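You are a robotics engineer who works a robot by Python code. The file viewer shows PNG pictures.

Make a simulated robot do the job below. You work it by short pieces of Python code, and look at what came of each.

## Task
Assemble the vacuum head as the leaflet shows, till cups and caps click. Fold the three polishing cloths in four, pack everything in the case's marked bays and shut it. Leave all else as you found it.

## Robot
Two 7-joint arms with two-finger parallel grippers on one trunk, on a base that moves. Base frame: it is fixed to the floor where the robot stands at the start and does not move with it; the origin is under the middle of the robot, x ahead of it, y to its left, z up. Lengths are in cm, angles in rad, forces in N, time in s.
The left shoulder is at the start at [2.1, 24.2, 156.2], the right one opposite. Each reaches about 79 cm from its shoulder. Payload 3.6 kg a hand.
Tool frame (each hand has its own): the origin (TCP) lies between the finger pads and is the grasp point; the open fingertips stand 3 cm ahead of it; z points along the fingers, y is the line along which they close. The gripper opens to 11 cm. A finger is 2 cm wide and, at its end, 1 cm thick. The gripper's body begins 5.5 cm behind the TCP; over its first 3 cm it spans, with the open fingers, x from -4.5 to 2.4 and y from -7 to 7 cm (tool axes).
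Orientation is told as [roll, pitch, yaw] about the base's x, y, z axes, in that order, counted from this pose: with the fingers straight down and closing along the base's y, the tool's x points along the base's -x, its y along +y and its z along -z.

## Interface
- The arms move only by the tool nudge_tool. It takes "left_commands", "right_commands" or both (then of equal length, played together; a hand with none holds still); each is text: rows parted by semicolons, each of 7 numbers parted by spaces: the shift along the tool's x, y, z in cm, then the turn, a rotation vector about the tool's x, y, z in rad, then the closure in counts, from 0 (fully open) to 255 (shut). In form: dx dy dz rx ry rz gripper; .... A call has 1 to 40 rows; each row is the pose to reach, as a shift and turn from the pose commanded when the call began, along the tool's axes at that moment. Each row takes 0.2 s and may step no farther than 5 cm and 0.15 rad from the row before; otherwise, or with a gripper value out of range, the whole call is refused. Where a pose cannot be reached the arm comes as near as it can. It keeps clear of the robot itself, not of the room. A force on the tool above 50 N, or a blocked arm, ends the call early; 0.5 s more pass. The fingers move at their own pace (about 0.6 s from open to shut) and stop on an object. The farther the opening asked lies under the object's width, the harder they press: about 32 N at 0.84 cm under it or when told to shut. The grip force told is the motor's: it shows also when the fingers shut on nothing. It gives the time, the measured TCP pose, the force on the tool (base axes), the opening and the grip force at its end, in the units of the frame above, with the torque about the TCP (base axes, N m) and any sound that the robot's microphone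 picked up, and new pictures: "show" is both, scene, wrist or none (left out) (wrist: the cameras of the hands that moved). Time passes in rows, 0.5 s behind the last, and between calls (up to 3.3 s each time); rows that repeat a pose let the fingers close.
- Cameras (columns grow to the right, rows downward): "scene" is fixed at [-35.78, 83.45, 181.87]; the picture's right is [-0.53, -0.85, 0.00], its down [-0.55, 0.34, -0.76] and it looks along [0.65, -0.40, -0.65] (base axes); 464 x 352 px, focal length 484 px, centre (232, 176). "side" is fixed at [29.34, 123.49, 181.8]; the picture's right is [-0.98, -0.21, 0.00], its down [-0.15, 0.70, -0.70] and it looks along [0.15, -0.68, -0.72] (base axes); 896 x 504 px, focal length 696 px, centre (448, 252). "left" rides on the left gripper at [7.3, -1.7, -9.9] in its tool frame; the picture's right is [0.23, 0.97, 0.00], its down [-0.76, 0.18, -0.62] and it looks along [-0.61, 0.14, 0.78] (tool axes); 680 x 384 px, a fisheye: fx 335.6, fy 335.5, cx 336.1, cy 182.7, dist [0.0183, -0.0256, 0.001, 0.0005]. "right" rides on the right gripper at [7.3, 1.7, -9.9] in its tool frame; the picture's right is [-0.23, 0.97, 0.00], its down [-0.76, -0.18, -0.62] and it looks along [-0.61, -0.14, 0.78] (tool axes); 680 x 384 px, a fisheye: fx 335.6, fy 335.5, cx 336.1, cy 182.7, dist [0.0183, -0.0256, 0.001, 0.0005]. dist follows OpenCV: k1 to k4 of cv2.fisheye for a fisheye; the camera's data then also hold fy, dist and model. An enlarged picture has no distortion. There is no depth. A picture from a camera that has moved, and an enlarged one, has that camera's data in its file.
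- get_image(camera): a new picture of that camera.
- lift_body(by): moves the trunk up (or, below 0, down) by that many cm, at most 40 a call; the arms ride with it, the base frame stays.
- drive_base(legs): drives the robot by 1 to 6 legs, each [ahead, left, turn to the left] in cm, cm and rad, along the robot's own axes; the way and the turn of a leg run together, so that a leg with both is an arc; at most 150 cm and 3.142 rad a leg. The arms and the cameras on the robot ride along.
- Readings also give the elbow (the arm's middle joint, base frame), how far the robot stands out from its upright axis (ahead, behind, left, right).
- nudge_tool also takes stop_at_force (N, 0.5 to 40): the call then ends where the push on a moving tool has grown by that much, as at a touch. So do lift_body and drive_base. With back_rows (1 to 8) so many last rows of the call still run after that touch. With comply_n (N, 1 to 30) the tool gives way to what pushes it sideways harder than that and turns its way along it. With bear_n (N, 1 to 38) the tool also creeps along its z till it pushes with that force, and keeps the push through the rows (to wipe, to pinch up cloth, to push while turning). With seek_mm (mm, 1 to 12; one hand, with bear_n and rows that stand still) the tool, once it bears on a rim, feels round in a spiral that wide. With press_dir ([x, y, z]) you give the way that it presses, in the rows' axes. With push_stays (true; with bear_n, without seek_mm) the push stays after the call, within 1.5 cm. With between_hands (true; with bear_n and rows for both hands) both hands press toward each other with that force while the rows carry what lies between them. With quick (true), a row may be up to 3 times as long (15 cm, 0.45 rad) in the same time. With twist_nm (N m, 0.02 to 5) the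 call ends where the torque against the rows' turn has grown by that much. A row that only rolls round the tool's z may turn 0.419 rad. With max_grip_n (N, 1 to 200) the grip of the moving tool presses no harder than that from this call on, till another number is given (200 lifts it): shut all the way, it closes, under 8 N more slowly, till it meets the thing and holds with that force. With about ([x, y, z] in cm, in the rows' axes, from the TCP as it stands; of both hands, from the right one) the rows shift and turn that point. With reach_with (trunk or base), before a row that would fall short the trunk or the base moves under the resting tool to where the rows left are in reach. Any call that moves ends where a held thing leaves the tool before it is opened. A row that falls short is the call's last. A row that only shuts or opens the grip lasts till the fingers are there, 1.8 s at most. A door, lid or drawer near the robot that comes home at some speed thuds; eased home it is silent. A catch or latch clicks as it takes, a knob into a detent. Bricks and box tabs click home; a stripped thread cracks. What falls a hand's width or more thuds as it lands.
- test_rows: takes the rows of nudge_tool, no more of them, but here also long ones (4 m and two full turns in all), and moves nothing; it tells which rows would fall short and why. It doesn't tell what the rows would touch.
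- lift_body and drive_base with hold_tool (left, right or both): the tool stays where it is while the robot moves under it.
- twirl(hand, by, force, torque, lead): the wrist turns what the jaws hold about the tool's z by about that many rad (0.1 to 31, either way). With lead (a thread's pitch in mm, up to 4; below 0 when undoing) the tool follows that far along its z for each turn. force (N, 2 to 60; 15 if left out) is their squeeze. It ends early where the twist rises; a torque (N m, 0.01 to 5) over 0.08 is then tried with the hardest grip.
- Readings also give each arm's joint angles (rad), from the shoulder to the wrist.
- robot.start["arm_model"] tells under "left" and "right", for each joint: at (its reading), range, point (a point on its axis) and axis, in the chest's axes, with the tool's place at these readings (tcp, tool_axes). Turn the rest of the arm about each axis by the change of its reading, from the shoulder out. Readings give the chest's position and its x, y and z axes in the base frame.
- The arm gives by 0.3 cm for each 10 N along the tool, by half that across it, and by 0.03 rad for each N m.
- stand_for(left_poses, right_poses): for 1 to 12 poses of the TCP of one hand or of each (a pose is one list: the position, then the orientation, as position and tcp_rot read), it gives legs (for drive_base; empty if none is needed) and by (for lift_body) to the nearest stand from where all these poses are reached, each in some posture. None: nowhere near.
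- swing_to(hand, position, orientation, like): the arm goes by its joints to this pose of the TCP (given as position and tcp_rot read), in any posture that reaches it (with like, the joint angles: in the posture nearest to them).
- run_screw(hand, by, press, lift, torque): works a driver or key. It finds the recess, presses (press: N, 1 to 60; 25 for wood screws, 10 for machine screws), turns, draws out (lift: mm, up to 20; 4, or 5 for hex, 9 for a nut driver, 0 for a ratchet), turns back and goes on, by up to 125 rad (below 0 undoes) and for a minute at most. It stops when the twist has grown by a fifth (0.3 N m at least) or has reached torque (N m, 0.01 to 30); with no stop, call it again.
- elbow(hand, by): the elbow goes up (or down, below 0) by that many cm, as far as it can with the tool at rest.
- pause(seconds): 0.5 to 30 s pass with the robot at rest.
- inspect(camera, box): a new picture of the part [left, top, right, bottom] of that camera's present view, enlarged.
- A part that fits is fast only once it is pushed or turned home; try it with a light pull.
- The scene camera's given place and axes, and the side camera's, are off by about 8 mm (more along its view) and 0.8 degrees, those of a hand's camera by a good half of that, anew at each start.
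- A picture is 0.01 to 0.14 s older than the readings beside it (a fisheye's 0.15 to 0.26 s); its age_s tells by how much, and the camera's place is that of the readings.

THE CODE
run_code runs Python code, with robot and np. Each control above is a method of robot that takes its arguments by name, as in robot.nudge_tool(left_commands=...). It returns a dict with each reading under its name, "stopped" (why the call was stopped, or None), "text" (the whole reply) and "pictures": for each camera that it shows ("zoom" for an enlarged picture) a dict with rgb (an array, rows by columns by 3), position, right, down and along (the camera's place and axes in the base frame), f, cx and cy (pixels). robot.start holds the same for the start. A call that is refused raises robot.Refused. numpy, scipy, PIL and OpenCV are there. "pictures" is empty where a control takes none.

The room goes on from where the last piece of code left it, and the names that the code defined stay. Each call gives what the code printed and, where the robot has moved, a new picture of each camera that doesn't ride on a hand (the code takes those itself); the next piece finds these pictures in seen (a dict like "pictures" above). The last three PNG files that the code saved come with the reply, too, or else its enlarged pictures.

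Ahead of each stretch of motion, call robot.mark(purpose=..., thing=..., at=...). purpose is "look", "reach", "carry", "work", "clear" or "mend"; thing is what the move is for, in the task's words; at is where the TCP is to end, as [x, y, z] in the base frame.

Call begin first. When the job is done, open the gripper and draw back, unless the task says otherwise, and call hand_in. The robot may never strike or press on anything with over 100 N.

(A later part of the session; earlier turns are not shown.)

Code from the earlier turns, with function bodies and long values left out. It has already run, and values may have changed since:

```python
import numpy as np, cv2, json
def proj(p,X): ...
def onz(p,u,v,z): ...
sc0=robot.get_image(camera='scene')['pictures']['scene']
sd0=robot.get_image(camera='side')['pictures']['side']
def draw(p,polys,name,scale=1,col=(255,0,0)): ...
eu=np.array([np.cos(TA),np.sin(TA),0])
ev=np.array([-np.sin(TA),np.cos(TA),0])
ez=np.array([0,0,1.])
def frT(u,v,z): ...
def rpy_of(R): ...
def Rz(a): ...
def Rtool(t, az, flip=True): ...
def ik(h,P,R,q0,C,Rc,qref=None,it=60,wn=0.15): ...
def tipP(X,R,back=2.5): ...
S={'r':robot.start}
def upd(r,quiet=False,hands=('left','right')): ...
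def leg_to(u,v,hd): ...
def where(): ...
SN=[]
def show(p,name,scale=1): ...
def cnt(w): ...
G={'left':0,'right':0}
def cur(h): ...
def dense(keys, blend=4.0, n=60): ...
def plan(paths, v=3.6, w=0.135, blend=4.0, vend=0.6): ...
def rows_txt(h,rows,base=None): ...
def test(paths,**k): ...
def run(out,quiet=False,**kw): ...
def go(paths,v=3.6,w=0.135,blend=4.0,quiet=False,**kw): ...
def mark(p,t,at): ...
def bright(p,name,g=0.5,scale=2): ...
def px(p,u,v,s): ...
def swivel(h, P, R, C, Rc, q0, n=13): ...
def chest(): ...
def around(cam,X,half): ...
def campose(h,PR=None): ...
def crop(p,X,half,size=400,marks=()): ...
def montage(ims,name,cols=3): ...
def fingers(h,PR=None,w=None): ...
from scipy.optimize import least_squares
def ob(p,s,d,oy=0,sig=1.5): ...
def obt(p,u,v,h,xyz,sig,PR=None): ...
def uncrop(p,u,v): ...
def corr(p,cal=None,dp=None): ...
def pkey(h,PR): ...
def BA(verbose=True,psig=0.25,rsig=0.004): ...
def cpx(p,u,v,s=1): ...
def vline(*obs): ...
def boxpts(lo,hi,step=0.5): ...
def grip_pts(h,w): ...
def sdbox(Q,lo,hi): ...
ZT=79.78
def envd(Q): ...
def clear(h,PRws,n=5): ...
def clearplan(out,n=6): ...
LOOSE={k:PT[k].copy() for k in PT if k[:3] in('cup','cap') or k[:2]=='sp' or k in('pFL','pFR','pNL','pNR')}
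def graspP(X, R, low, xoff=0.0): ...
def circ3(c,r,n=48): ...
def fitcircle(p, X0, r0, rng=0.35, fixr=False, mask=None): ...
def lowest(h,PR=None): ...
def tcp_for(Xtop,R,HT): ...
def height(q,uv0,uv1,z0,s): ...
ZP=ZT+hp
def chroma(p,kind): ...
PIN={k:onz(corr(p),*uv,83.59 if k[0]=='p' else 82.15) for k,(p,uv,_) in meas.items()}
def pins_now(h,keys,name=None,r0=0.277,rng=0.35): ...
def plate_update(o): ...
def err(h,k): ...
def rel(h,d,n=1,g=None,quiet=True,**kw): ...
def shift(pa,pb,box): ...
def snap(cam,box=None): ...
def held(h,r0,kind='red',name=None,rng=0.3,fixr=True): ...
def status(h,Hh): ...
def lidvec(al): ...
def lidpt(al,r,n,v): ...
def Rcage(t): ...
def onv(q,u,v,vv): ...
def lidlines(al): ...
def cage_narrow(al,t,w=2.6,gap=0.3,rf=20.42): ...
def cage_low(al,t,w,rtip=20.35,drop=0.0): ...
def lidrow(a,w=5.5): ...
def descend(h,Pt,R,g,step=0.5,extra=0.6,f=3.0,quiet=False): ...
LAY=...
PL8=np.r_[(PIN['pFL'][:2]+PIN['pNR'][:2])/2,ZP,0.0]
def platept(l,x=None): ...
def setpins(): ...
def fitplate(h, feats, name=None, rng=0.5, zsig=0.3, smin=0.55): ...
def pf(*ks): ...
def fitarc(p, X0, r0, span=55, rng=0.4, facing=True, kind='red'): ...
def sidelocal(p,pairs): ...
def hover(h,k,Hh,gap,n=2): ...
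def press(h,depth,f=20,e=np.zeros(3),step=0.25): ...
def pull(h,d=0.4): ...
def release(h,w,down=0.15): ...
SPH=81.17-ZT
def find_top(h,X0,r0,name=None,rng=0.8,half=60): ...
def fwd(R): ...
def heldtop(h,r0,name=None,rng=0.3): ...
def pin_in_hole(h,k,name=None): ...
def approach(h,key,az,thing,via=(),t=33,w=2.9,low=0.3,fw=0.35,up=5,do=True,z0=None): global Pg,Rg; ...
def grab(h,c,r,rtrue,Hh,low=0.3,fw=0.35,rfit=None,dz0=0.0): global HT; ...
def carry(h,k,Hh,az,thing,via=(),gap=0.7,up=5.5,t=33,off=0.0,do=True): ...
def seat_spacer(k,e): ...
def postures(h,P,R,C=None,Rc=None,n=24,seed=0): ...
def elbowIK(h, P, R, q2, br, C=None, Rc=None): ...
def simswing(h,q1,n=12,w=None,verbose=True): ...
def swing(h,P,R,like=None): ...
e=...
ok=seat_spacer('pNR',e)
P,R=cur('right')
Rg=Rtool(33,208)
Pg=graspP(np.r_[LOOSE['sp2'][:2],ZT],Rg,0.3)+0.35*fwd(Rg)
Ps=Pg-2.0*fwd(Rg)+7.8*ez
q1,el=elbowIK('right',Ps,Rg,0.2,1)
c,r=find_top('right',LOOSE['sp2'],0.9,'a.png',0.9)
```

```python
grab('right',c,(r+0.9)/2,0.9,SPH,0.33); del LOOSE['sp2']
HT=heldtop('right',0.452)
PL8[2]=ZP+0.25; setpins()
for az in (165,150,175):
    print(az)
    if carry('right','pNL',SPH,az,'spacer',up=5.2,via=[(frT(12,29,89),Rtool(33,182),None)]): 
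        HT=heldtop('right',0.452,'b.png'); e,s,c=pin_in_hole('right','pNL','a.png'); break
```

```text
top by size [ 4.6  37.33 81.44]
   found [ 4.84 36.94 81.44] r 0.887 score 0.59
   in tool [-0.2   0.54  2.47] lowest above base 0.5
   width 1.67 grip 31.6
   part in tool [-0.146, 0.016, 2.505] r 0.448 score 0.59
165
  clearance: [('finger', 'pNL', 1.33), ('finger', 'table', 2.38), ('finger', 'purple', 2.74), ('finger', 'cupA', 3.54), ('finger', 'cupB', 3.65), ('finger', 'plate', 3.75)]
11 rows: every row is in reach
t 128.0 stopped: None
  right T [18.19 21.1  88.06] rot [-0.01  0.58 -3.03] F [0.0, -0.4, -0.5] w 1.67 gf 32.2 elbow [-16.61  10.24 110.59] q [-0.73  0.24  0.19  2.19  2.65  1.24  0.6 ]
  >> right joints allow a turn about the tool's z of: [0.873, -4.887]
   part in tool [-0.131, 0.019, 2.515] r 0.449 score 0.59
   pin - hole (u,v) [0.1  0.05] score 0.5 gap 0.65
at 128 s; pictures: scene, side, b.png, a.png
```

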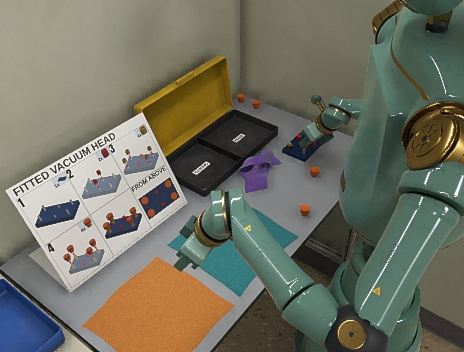

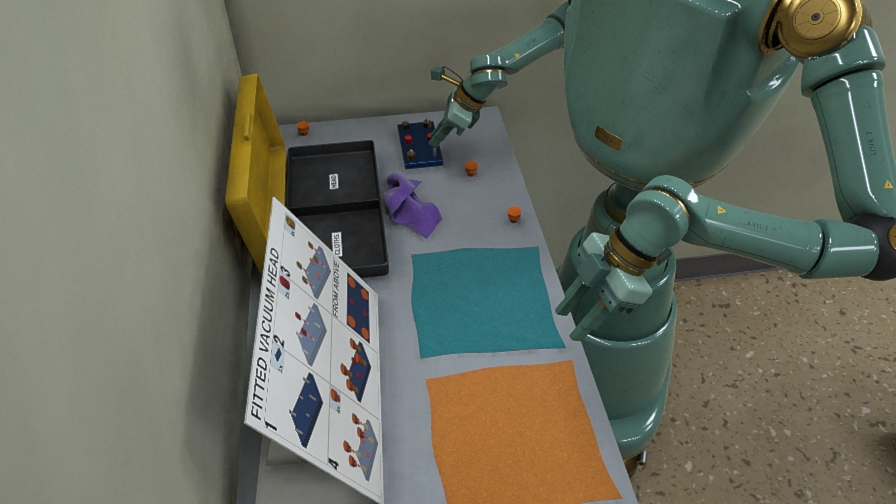

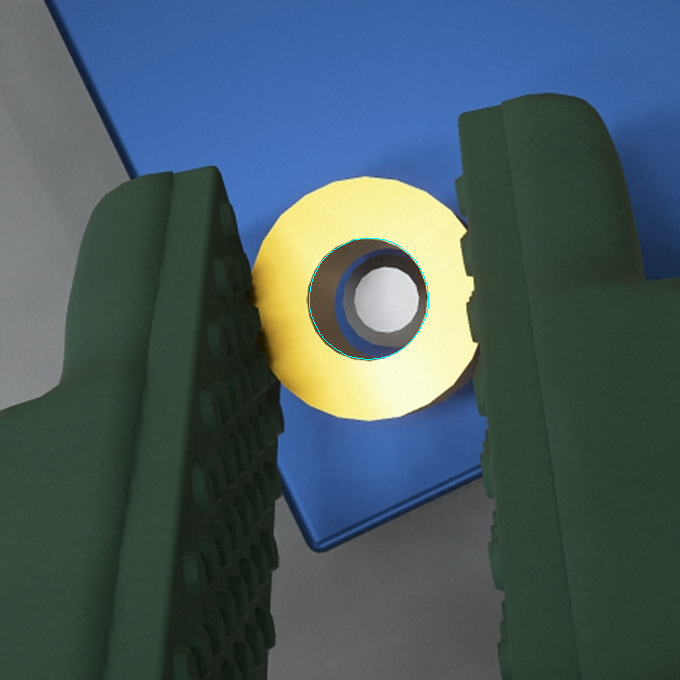

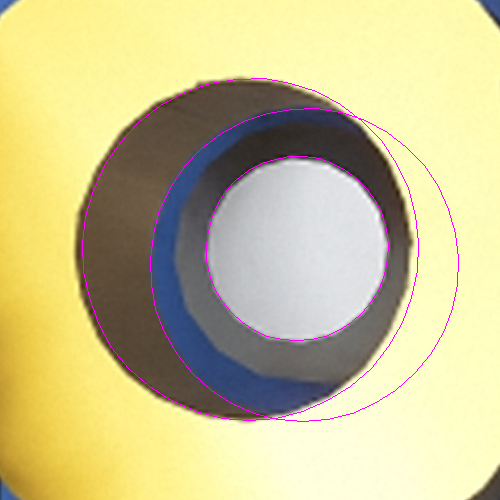

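```python
ok=seat_spacer('pNL',e); print(ok)
CUPH=2.66
for k in ('cupA','cupB','cupC','cupD'): LOOSE[k][2]=ZT+CUPH
if ok:
    P,R=cur('right'); PL8[:2]+=(P+R@HT)[:2]-PIN['pNL'][:2]; setpins()
    mark('clear','spacer',P+5*ez); release('right',2.9,0.0)
    P,R=cur('right'); Rg=Rtool(33,180); Pg=graspP(np.r_[LOOSE['cupA'][:2],ZT+1.0],Rg,0.1)+0.3*fwd(Rg); Ppre=Pg-1.6*fwd(Rg)+2.8*ez
    paths={'right':[(P+4*ez,R,None),(Ppre+1.8*ez-0.3*eu,Rg,cnt(5)),(Ppre,Rg,cnt(5))]}
    out=plan(paths,blend=2); clearplan(out); r=test({'right':paths['right']+[(Pg,Rg)]},blend=2)
    if 'every row' in r['text']:
        mark('reach','cup',Pg); run(out); c,r=find_top('right',LOOSE['cupA'],1.48,'b.png',0.9,70)
```

```text
t 130.8 stopped: stopped in row 11 (right hand): the force on the tool changed by as much as was asked; the commanded pose now lies on the row's line, as far along as the tool got
  right T [18.26 21.14 85.08] rot [-0.    0.58 -3.03] F [-0.1, -1.4, 1.1] w 1.67 gf 32.2 elbow [-16.5   11.39 109.82] q [-0.69  0.22  0.18  2.07  2.65  1.13  0.64]
  >> right joints allow a turn about the tool's z of: [0.873, -4.887]
  >> stopped in row 11 (right hand): the force on the tool changed by as much as was asked; the commanded pose now lies on the row's line, as far along as the tool got
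   bottom 81.51 plate 81.56
True
  clearance: [('finger', 'pNL', 0.64), ('finger', 'purple', 0.98), ('finger', 'cupA', 2.09), ('finger', 'plate', 2.55), ('finger', 'cap2', 2.97), ('finger', 'pFL', 3.26)]
7 rows: every row is in reach
t 133.1 stopped: None
  right T [ 8.97 27.33 86.82] rot [-0.01  0.57 -2.77] F [-0.1, 0.0, -0.4] w 4.96 gf 0.1 elbow [-22.74  11.33 114.01] q [-0.92  0.13 -0.02  2.24  2.49  0.99  0.61]
  >> right joints allow a turn about the tool's z of: [0.873, -4.538]
   found [11.87 26.79 82.44] r 1.48 score 0.59
at 133 s; pictures: scene, side, a.png, b.png
```

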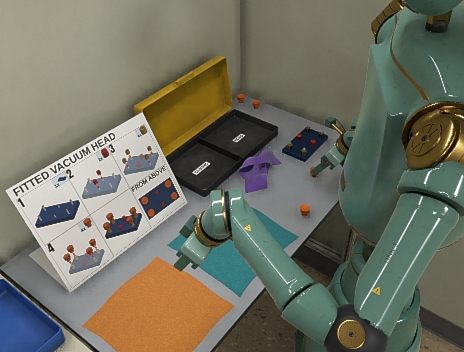

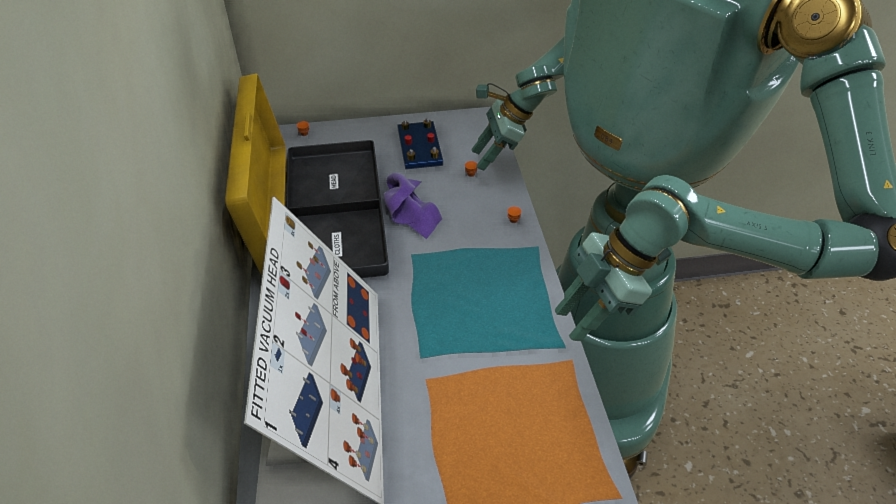

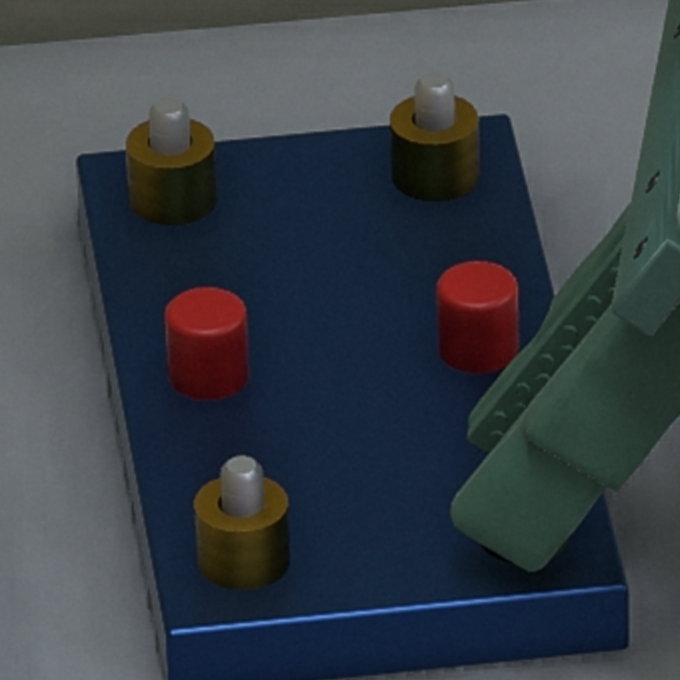

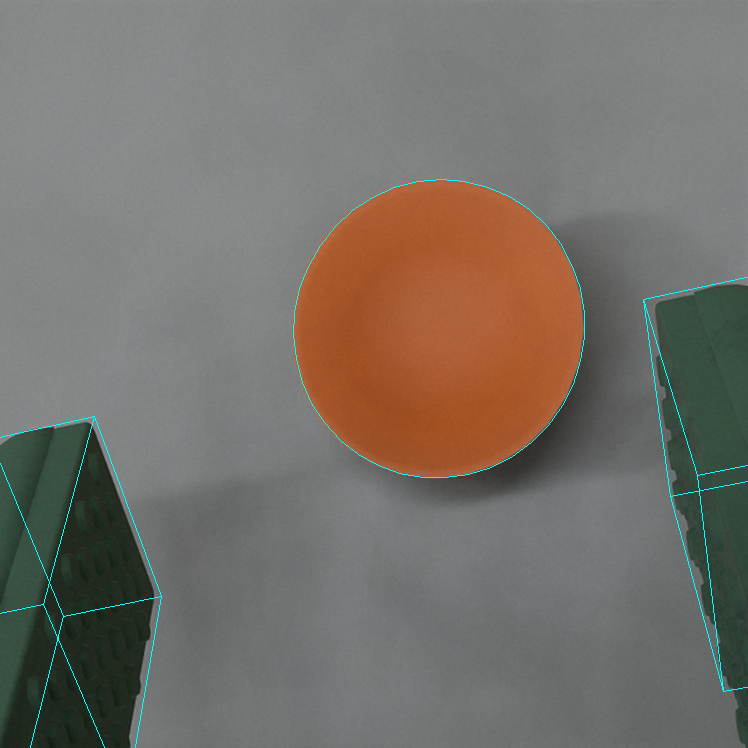

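```python
grab('right',c,r,1.48,CUPH,low=0.0,fw=0.3,dz0=1.0); del LOOSE['cupA']
HT=heldtop('right',1.48,'a.png')
if carry('right','pNR',CUPH,148,'cup',up=6.0,gap=0.6):
    show(snap('right'),'b.png',1.4)
    HT=heldtop('right',1.48); fitplate('right',pf('pFL','pFR','pNL'),'c.png',smin=0.5); e=err('right','pNR')
```

```text
top by size [11.87 26.79 82.44]
   found [11.87 26.88 82.44] r 1.487 score 0.59
   in tool [ 0.06 -0.04  1.57] lowest above base 0.88
   width 1.8 grip 30.3
   part in tool [-0.028, -0.009, 1.517] r 1.306 score 0.29
  clearance: [('finger', 'pNR', 1.6), ('finger', 'table', 2.88), ('finger', 'pFR', 3.68), ('finger', 'plate', 4.03), ('finger', 'cap2', 4.53), ('finger', 'pNL', 4.91)]
10 rows: every row is in reach
t 138.5 stopped: None
  right T [18.78  9.23 88.41] rot [-0.    0.58  2.95] F [0.1, -0.4, -0.2] w 1.8 gf 29.9 elbow [-16.93   7.79 112.68] q [-0.81  0.29  0.46  2.08  2.84  1.2   0.73]
  >> right joints allow a turn about the tool's z of: [2.618, -5.236]
   part in tool [0.031, -0.002, 1.555] r 1.295 score 0.29
   skip pNL 0.328 0.46
   plate [22.28 14.86 81.54] yaw 0.15 px res [-0.0, 0.0, 0.0, -0.0]
   pin - part (u,v) [0.07 0.09]
at 138 s; pictures: scene, side, a.png, b.png, c.png
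```

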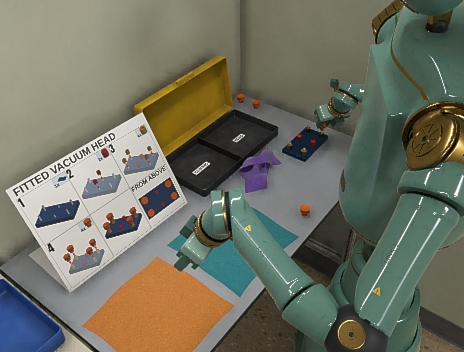

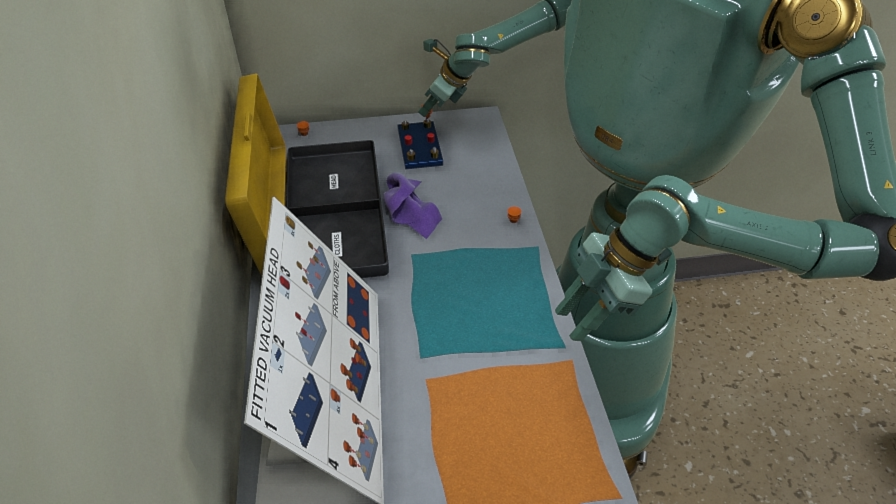

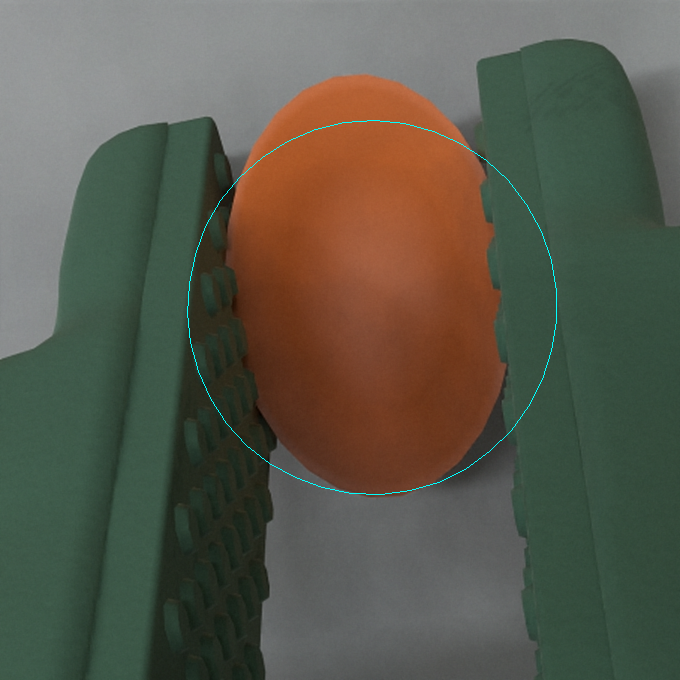

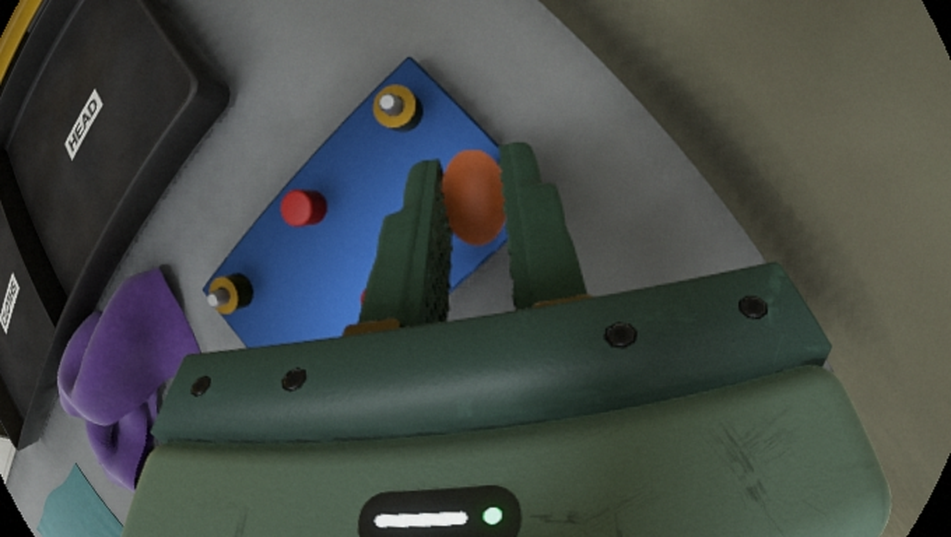

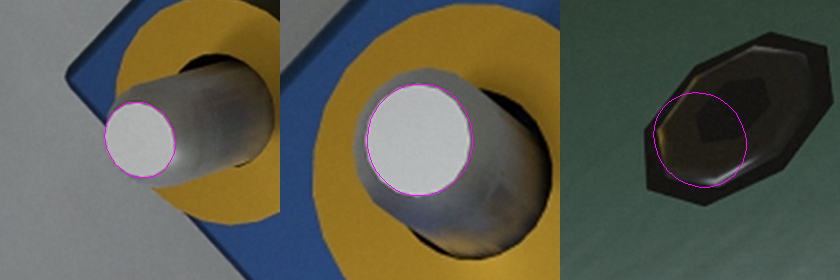

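```python
def heldcup(h,name=None):
    P,R=cur(h); Xt=P+R@HT; p=around(h,Xt,62); q=corr(p); a=p['rgb'].astype(np.float32)+3
    m=cv2.GaussianBlur((a[...,0]-a[...,1])/a.sum(2),(0,0),1.2)>0.1
    n,lab=cv2.connectedComponents(m.astype(np.uint8)); u,v=proj(q,Xt).astype(int); m=(lab==lab[v,u]).astype(np.uint8)
    cnt_=max(cv2.findContours(m,cv2.RETR_EXTERNAL,cv2.CHAIN_APPROX_NONE)[0],key=len)[:,0,:]
    W=np.array([onz(q,x,y,Xt[2]) for x,y in cnt_[::3]]); f=R[:,0].copy(); f[2]=0; f/=np.linalg.norm(f); s=np.cross(f,ez)
    x=(W-Xt)@f; y=(W-Xt)@s; keep=np.abs(x-(x.max()+x.min())/2)>1.0
    so=least_squares(lambda t:np.hypot((x[keep]-t[0])/t[2],(y[keep]-t[1])/t[3])-1,[0,0,1.6,1.0],loss='soft_l1',f_scale=0.01).x
    c=Xt+so[0]*f+so[1]*s; print('   cup in tool',np.round(R.T@(c-P),3).tolist(),'semi-axes',so[2:])
    t=np.linspace(0,2*np.pi,60)
    if name: draw(q,[c+so[2]*np.cos(t)[:,None]*f+so[3]*np.sin(t)[:,None]*s],name,1.0,(0,255,255))
    return R.T@(c-P)
HT=heldcup('right','a.png'); e=err('right','pNR')
psd=around('side',PIN['sN'],42); crop(corr(psd),PIN['pNR']+0.7*ez,70,700)[0].save('b.png')
psc=around('scene',PIN['pNR'],38); crop(corr(psc),PIN['pNR']+0.7*ez,60,600)[0].save('c.png')
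```

```text
cup in tool [0.101, 0.004, 1.601] semi-axes [1.47 1.05]
   pin - part (u,v) [0.   0.14]
at 138 s; pictures: a.png, b.png, c.png
```

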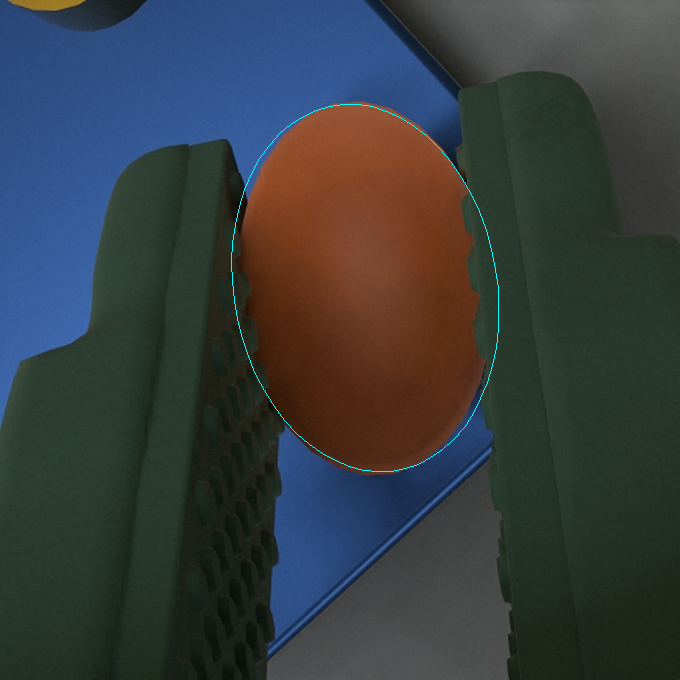

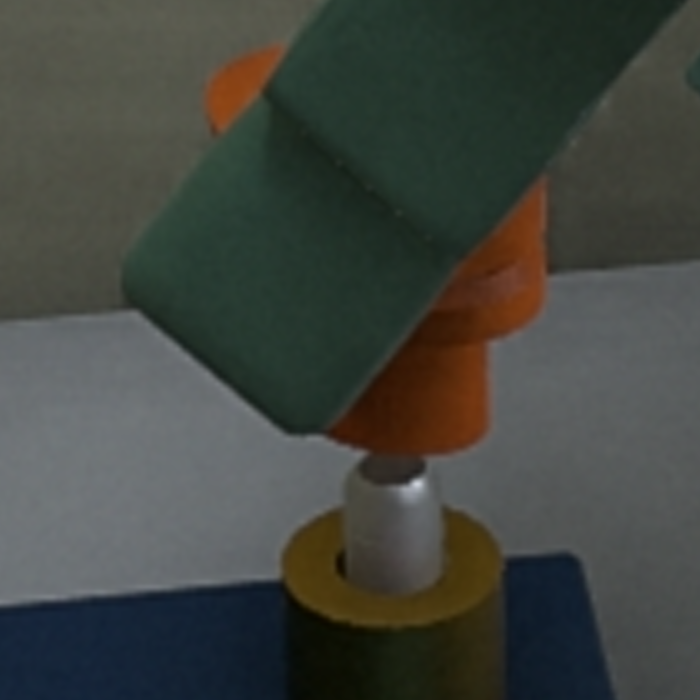

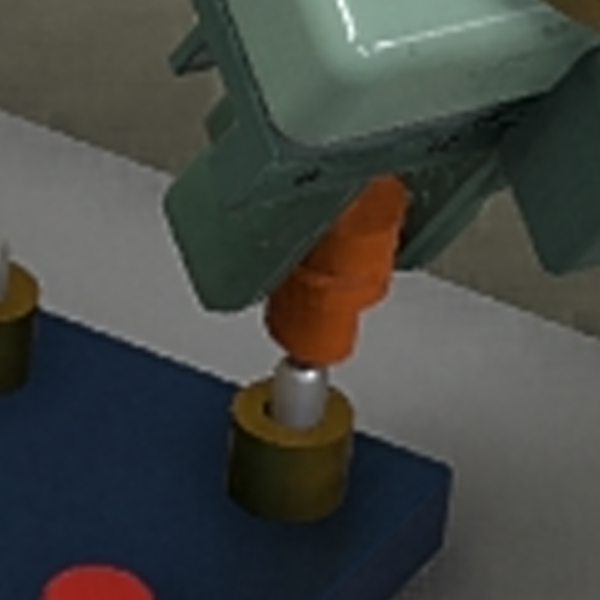

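```python
def seat_cup(k,e,f=22):
    P,R=cur('right'); gap=(P+R@HT)[2]-CUPH-PIN[k][2]; mark('work','cup',P-(gap+0.88)*ez)
    r=press('right',gap+1.8,f,e,0.25); P,R=cur('right'); zb=(P+R@HT)[2]-CUPH; print('   bottom',round(zb,2),'spacer top',round(PL8[2]+SPH,2))
    psd=around('side',PIN['sN'],42); crop(corr(psd),PIN[k],90,640)[0].save('a.png')
    return 'snap' in r['text'] or 'click' in r['text']
ok=seat_cup('pNR',e); print(ok)
```

```text
t 141.2 stopped: stopped in row 10 (right hand): the force on the tool changed by as much as was asked; the commanded pose now lies on the row's line, as far along as the tool got
  right T [18.75  9.28 86.97] rot [0.   0.59 2.96] F [0.0, -1.5, 3.4] w 2.69 gf 31.5 elbow [-16.91   8.65 112.  ] q [-0.78  0.27  0.44  2.03  2.82  1.15  0.74]
  >> right joints allow a turn about the tool's z of: [2.618, -5.236]
  >> heard: snap
  >> stopped in row 10 (right hand): the force on the tool changed by as much as was asked; the commanded pose now lies on the row's line, as far along as the tool got
   bottom 83.03 spacer top 82.93
True
at 141 s; pictures: scene, side, a.png
```

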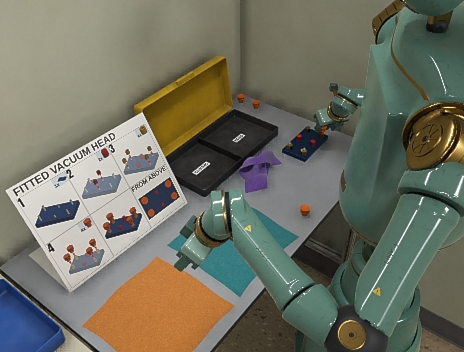

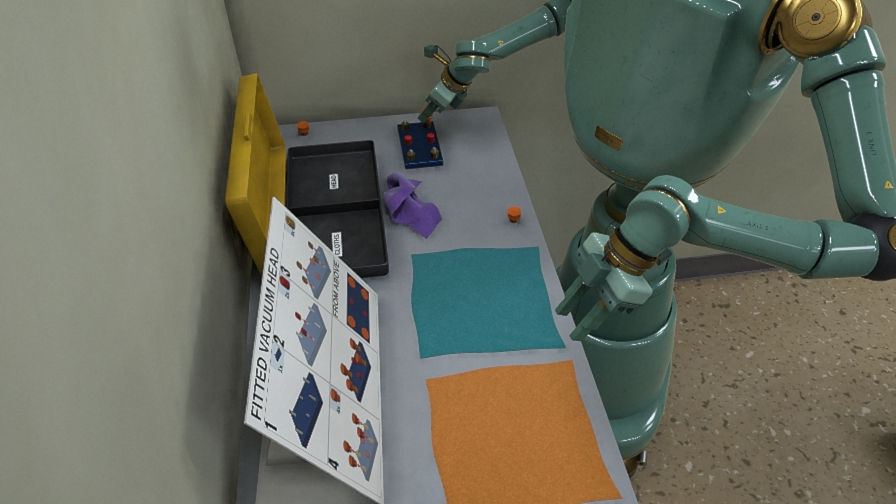

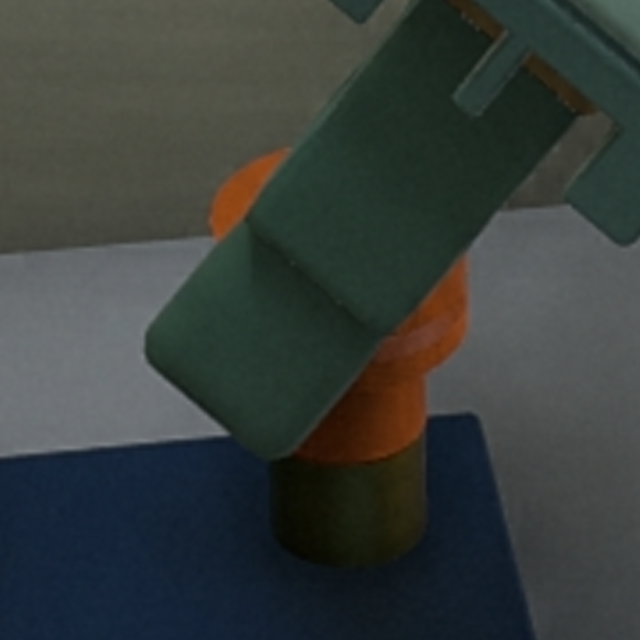

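```python
fz=pull('right',0.4)
if fz<-1.5:
    P,R=cur('right'); mark('clear','cup',P+4*ez); release('right',4.8,0.15)
    LOOSE['cupNR']=platept((-2.7,-6,SPH+CUPH)); P,R=cur('right')
    go({'right':[(P+3.2*ez-1.0*fwd(R),R,None)]})
    for az in (225,235):
        Rg=Rtool(33,az); Pg=graspP(np.r_[LOOSE['cupB'][:2],ZT+1.0],Rg,0.0)+0.3*fwd(Rg); Ps=Pg-2.0*fwd(Rg)+7*ez
        q1,el=elbowIK('right',Ps,Rg,0.3,1); print(az,q1,el); simswing('right',q1,7)
        print(robot.stand_for(right_poses=[list(Ps)+list(rpy_of(Rg)),list(Pg)+list(rpy_of(Rg))])['text'])
```

```text
pull force [-0.1, -0.1, -6.4] rose 0.11 []
t 143.6 stopped: None
  right T [17.99  9.84 90.3 ] rot [-0.    0.58  2.95] F [0.1, -0.1, -0.4] w 4.76 gf 0.1 elbow [-17.84   7.69 113.38] q [-0.84  0.27  0.47  2.17  2.82  1.26  0.72]
  >> right joints allow a turn about the tool's z of: [1.047, -4.712]
225 [-0.78  0.3  -0.42  2.36  2.55  1.11  0.03] [-17.81   9.6  111.78]
  0.00 tcp [17.94  9.88 90.33] z [ 0.46 -0.29 -0.84] wrist [  9.13  15.41 106.22] elbow [-17.83   7.7  113.42]
  0.17 tcp [16.86 15.68 88.9 ] z [ 0.48 -0.19 -0.86] wrist [  7.78  19.27 105.2 ] elbow [-17.73   8.05 113.03]
  0.33 tcp [15.18 21.43 88.05] z [ 0.48 -0.08 -0.87] wrist [  6.01  22.96 104.63] elbow [-17.68   8.4  112.69]
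  0.50 tcp [12.93 27.04 87.82] z [ 0.48  0.03 -0.88] wrist [  3.89  26.39 104.52] elbow [-17.66   8.74 112.39]
  0.67 tcp [10.18 32.37 88.2 ] z [ 0.46  0.15 -0.88] wrist [  1.49  29.48 104.85] elbow [-17.69   9.06 112.14]
  0.83 tcp [ 6.99 37.32 89.22] z [ 0.43  0.27 -0.86] wrist [ -1.12  32.2  105.62] elbow [-17.74   9.35 111.93]
  1.00 tcp [ 3.46 41.79 90.84] z [ 0.39  0.39 -0.84] wrist [ -3.86  34.47 106.77] elbow [-17.81   9.6  111.78]
  clearance: [('finger', 'cupNR', 2.09), ('finger', 'pNL', 2.57), ('finger', 'cap2', 3.41), ('finger', 'purple', 3.42), ('finger', 'pNR', 3.9)]
legs: []
by: 0.0
235 [-0.8   0.3  -0.32  2.37  2.79  1.07 -0.26] [-17.85   9.28 112.06]
  0.00 tcp [17.94  9.88 90.33] z [ 0.46 -0.29 -0.84] wrist [  9.13  15.41 106.22] elbow [-17.83   7.7  113.42]
  0.17 tcp [16.92 15.63 88.99] z [ 0.47 -0.17 -0.86] wrist [  7.93  18.9  105.41] elbow [-17.76   7.99 113.1 ]
  0.33 tcp [15.28 21.33 88.19] z [ 0.47 -0.05 -0.88] wrist [  6.4   22.24 104.96] elbow [-17.72   8.28 112.82]
  0.50 tcp [13.09 26.87 87.97] z [ 0.45  0.08 -0.89] wrist [  4.57  25.37 104.89] elbow [-17.71   8.56 112.57]
  0.67 tcp [10.41 32.13 88.34] z [ 0.42  0.21 -0.89] wrist [  2.51  28.23 105.18] elbow [-17.73   8.82 112.36]
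  0.83 tcp [ 7.3  37.02 89.3 ] z [ 0.37  0.33 -0.87] wrist [  0.27  30.78 105.81] elbow [-17.78   9.06 112.19]
  1.00 tcp [ 3.86 41.46 90.84] z [ 0.31  0.45 -0.84] wrist [ -2.08  32.98 106.77] elbow [-17.85   9.28 112.06]
  clearance: [('finger', 'cupNR', 2.09), ('finger', 'pNL', 2.64), ('finger', 'cap2', 3.49), ('finger', 'purple', 3.58), ('finger', 'pNR', 3.9)]
legs: []
by: 0.0
at 144 s; pictures: scene, side
```

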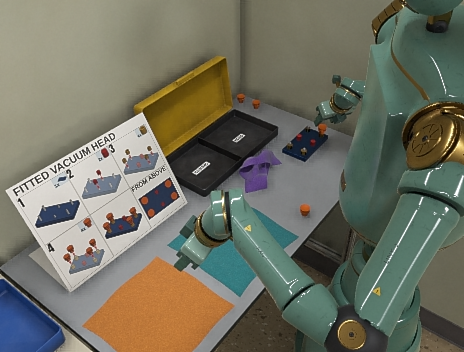

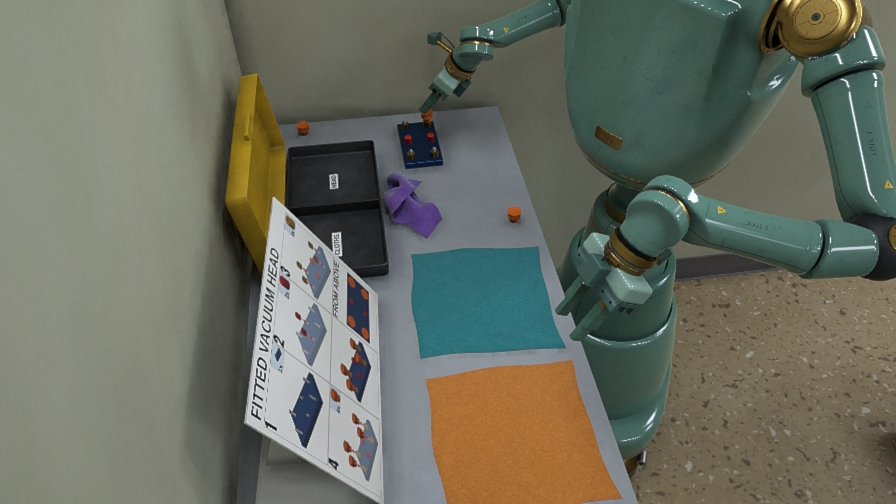

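```python
Rg=Rtool(33,228); Pg=graspP(np.r_[LOOSE['cupB'][:2],ZT+1.0],Rg,0.0)+0.3*fwd(Rg); Ps=Pg-2.0*fwd(Rg)+6*ez
q1,el=elbowIK('right',Ps,Rg,0.3,1); print(q1,el); simswing('right',q1,30,verbose=False)
mark('reach','cup',Pg); swing('right',Ps,Rg,q1)
c,r=find_top('right',LOOSE['cupB'],1.48,'b.png',0.9,70)
test({'right':[(Pg,Rg,None)]})
```

```text
[-0.78  0.3  -0.39  2.33  2.63  1.05 -0.04] [-17.71   9.57 111.74]
  clearance: [('finger', 'cupNR', 1.47), ('finger', 'pNL', 1.68), ('finger', 'cap2', 2.96), ('finger', 'purple', 3.04), ('finger', 'pNR', 3.25)]
t 145.4 stopped: None
  right T [ 3.51 41.68 89.87] rot [ 0.    0.58 -1.93] F [0.1, -0.1, 0.0] w 4.76 gf 0.1 elbow [-16.98   8.99 111.71] q [-0.77  0.33 -0.41  2.33  2.62  1.06  0.  ]
   found [ 5.66 43.56 82.44] r 1.483 score 0.59
4 rows: every row is in reach
at 145 s; pictures: scene, side, b.png
```

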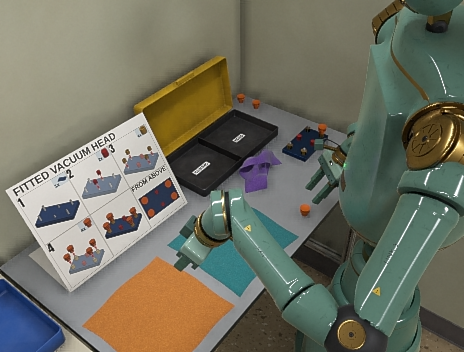

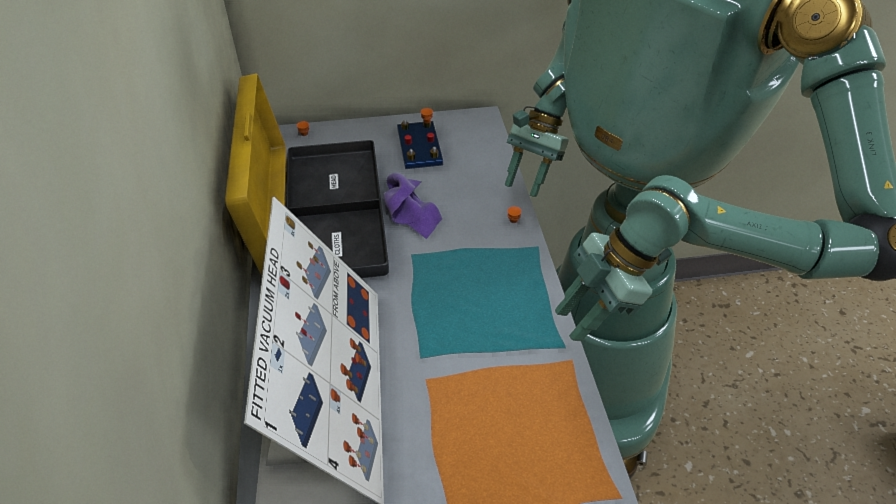

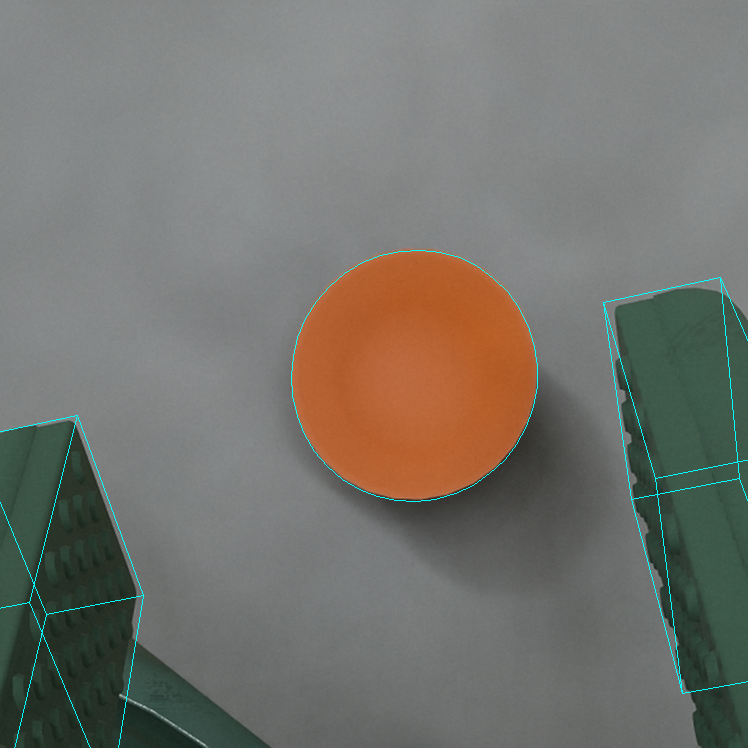

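```python
def grabcup(c,r):
    global HT
    h='right'; o=corr(SN[-1])['position']; c=o+(c-o)*1.48/r
    Pg=graspP(np.r_[c[:2],c[2]-CUPH+1.0],Rg,0.0)+0.3*fwd(Rg)
    go({h:[(Pg,Rg,None)]},v=1.8,quiet=True)
    c,r=find_top(h,c,1.48,None,0.8,70); o=corr(SN[-1])['position']; c=o+(c-o)*1.48/r
    P,R=cur(h); t=R.T@(c-P); print('   in tool',t)
    d=R[:,1]*t[1] if abs(t[1])>0.12 else 0*P
    run({h:[(P+d,R,G[h]),(P+d,R,255)] if abs(t[1])>0.12 else [(P,R,255)]},True); print('   width',S['r'][h+'_grip_width'],'grip',S['r'][h+'_grip_force'])
    HT=t; HT[1]=0; HT=heldcup(h)
grabcup(c,r); del LOOSE['cupB']
for az in (165,155):
    if carry('right','pNL',CUPH,az,'cup',up=5.0,gap=0.6,via=[(frT(12,31,89.5),Rtool(33,190),None)]):
        show(snap('right'),'b.png',1.4)
        HT=heldcup('right'); fitplate('right',pf('pFL','pFR'),'c.png',smin=0.5); e=err('right','pNL')
        psd=around('side',PIN['sN'],42); crop(corr(psd),PIN['pNL']+0.7*ez,70,600)[0].save('a.png'); break
```

```text
found [ 5.73 43.54 82.48] r 1.465 score 0.59
   in tool [0.   0.08 1.77]
   width 1.8 grip 31.4
   cup in tool [-0.006, -0.024, 1.759] semi-axes [1.48 1.05]
  clearance: [('finger', 'pNL', 1.77), ('finger', 'purple', 2.73), ('finger', 'table', 2.84), ('finger', 'pFL', 3.92), ('finger', 'plate', 4.19), ('finger', 'cap2', 4.82)]
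13 rows: every row is in reach
t 150.3 stopped: None
  right T [18.67 21.04 88.58] rot [-0.    0.58 -3.03] F [-0.1, -0.4, -0.4] w 1.8 gf 32.1 elbow [-17.59  12.67 109.59] q [-0.7   0.15  0.26  2.19  2.68  1.25  0.47]
  >> right joints allow a turn about the tool's z of: [0.698, -4.712]
   cup in tool [0.005, -0.019, 1.767] semi-axes [1.47 1.04]
   plate [22.22 14.66 81.18] yaw 0.32 px res [-0.2, 0.1, 0.2, -0.1]
   pin - part (u,v) [-0.12 -0.17]
at 150 s; pictures: scene, side, b.png, c.png, a.png
```

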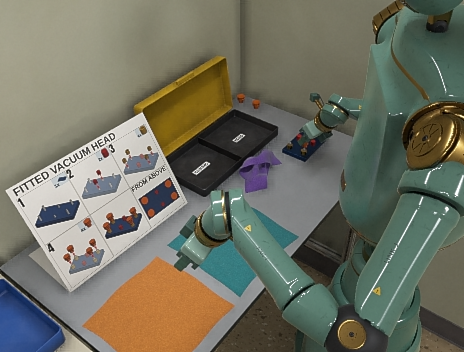

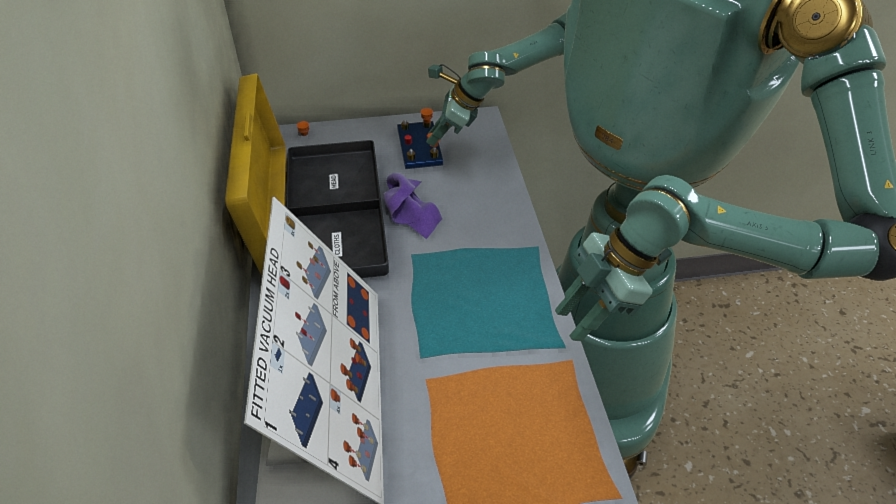

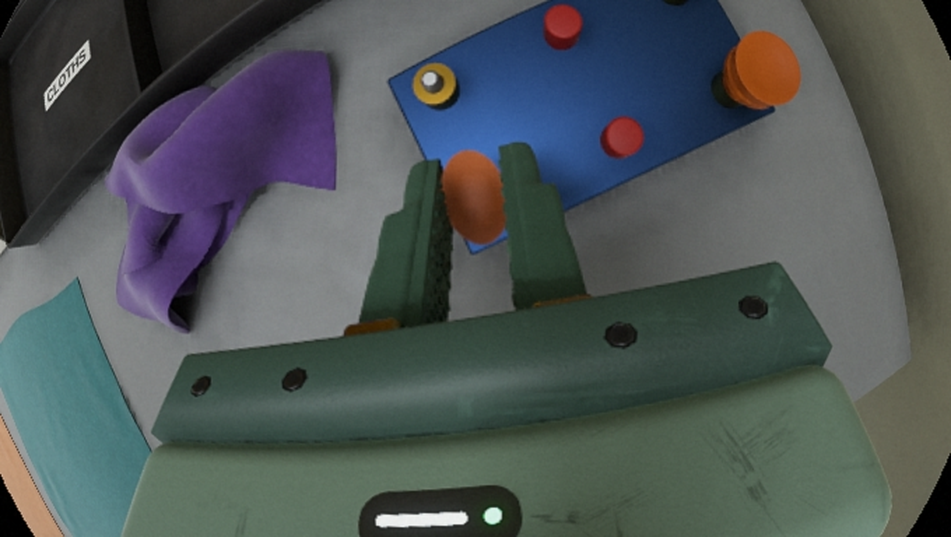

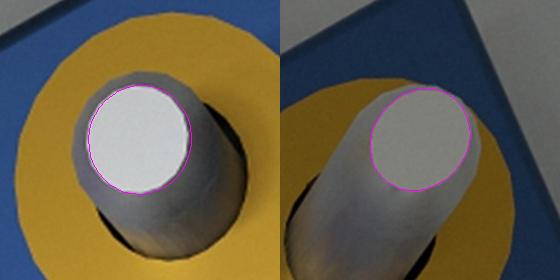

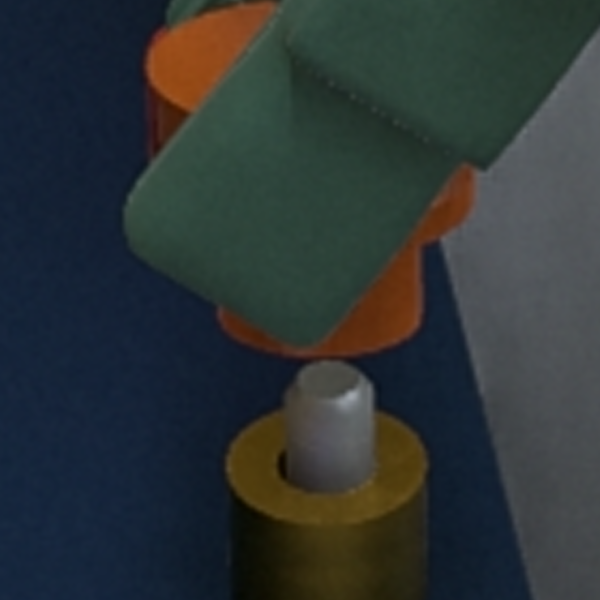

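```python
hover('right','pNL',CUPH,0.35,2)
fitplate('right',pf('pFL','pFR'),None,smin=0.5); e=err('right','pNL')
if np.linalg.norm(e)<0.15:
    ok=seat_cup('pNL',e*0.8); print(ok)
```

```text
skip pFR 0.25 0.39
   plate [22.34 14.69 81.18] yaw 0.32 px res [-0.0, -0.0]
   pin - part (u,v) [ 0.19 -0.01]
at 151 s; pictures: scene, side, 359_zoom.png, 360_zoom.png
```

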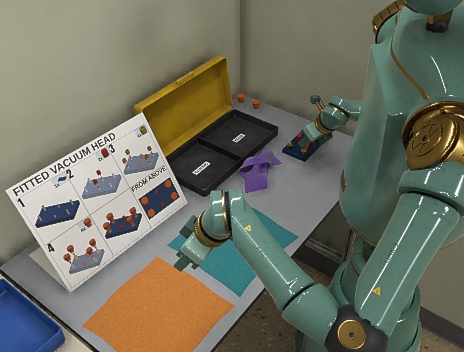

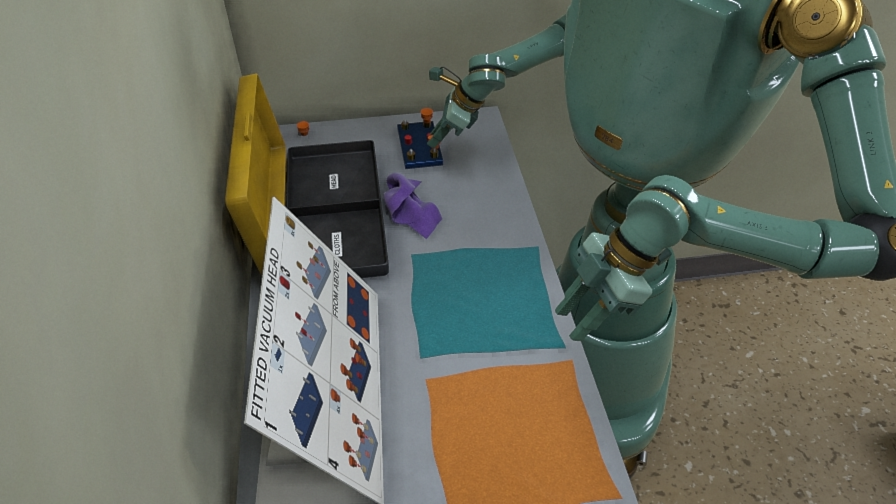

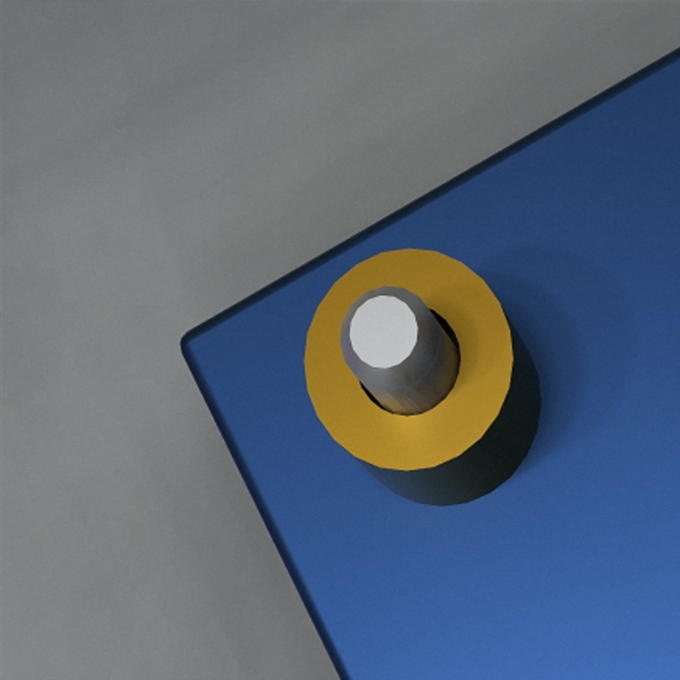

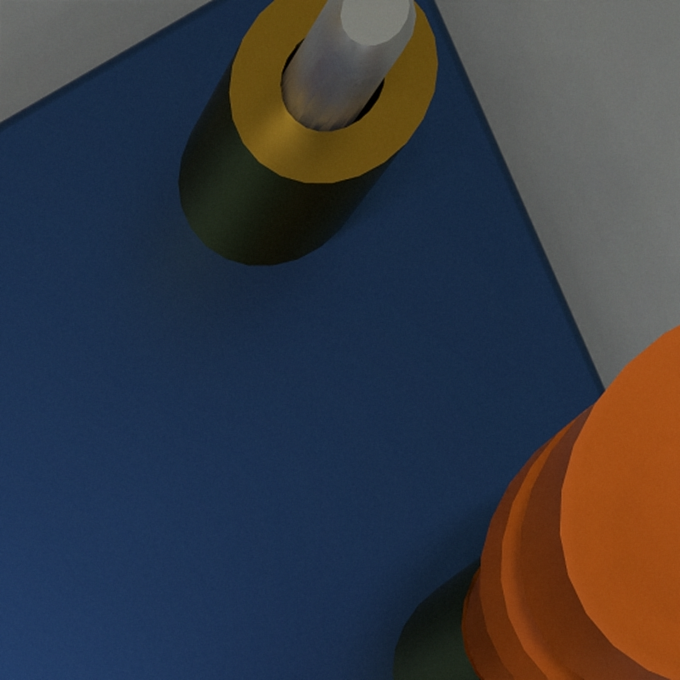

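```python
def around(cam,X,half):
    base={'scene':corr(sc0),'side':corr(sd0)}.get(cam) or corr(dict(campose(cam),cam=cam))
    u,v=proj(base,X); W,H={'scene':(464,352),'side':(896,504)}.get(cam,(680,384))
    if cam in('left','right') and v<half*0.6:
        half=half+max(0,10-v); b=[max(0,u-half),0,min(W,u+half),20]
    else: b=[max(0,u-half),max(0,v-half),min(W,u+half),min(H,v+half)]
    return snap(cam,b)
def cf(*ks): return {'c'+k:((LAY[k][0],LAY[k][1],SPH+CUPH),1.48) for k in ks}
fitplate('right',{**pf('pFL','pFR'),**cf('pNR')},'c.png',smin=0.5); e=err('right','pNL'); status('right',CUPH); print(PIN['pNL'][2])
psd=around('side',PIN['sN'],42); crop(corr(psd),PIN['pNL']+0.7*ez,70,600)[0].save('a.png')
```

```text
plate [22.21 14.65 81.56] yaw 0.51 px res [0.2, 0.2, 0.9, -0.8, -1.1, 0.3]
   pin - part (u,v) [ 0.05 -0.06]
   part bottom z 83.83 F [0.0, -0.2, -0.2]
83.84317392856332
at 151 s; pictures: c.png, a.png
```

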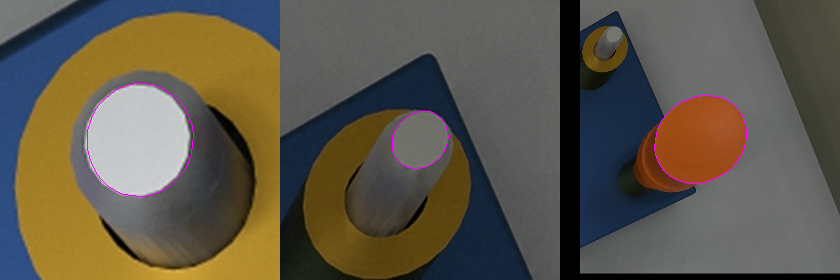

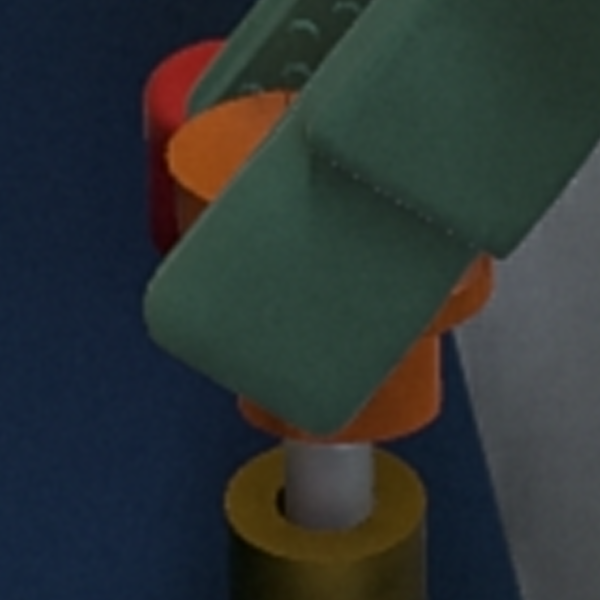

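```python
ok=seat_cup('pNL',e*0.9); print(ok)
if ok: fz=pull('right',0.4)
```

```text
t 152.9 stopped: stopped in row 7 (right hand): the force on the tool changed by as much as was asked; the commanded pose now lies on the row's line, as far along as the tool got
  right T [18.61 20.88 87.69] rot [ 0.    0.58 -3.03] F [0.0, -0.4, -0.3] w 2.52 gf 32.9 elbow [-17.65  12.79 109.58] q [-0.69  0.15  0.26  2.16  2.68  1.2   0.48]
  >> right joints allow a turn about the tool's z of: [0.698, -4.887]
  >> stopped in row 7 (right hand): the force on the tool changed by as much as was asked; the commanded pose now lies on the row's line, as far along as the tool got
   bottom 83.55 spacer top 82.95
False
at 153 s; pictures: scene, side, a.png
```

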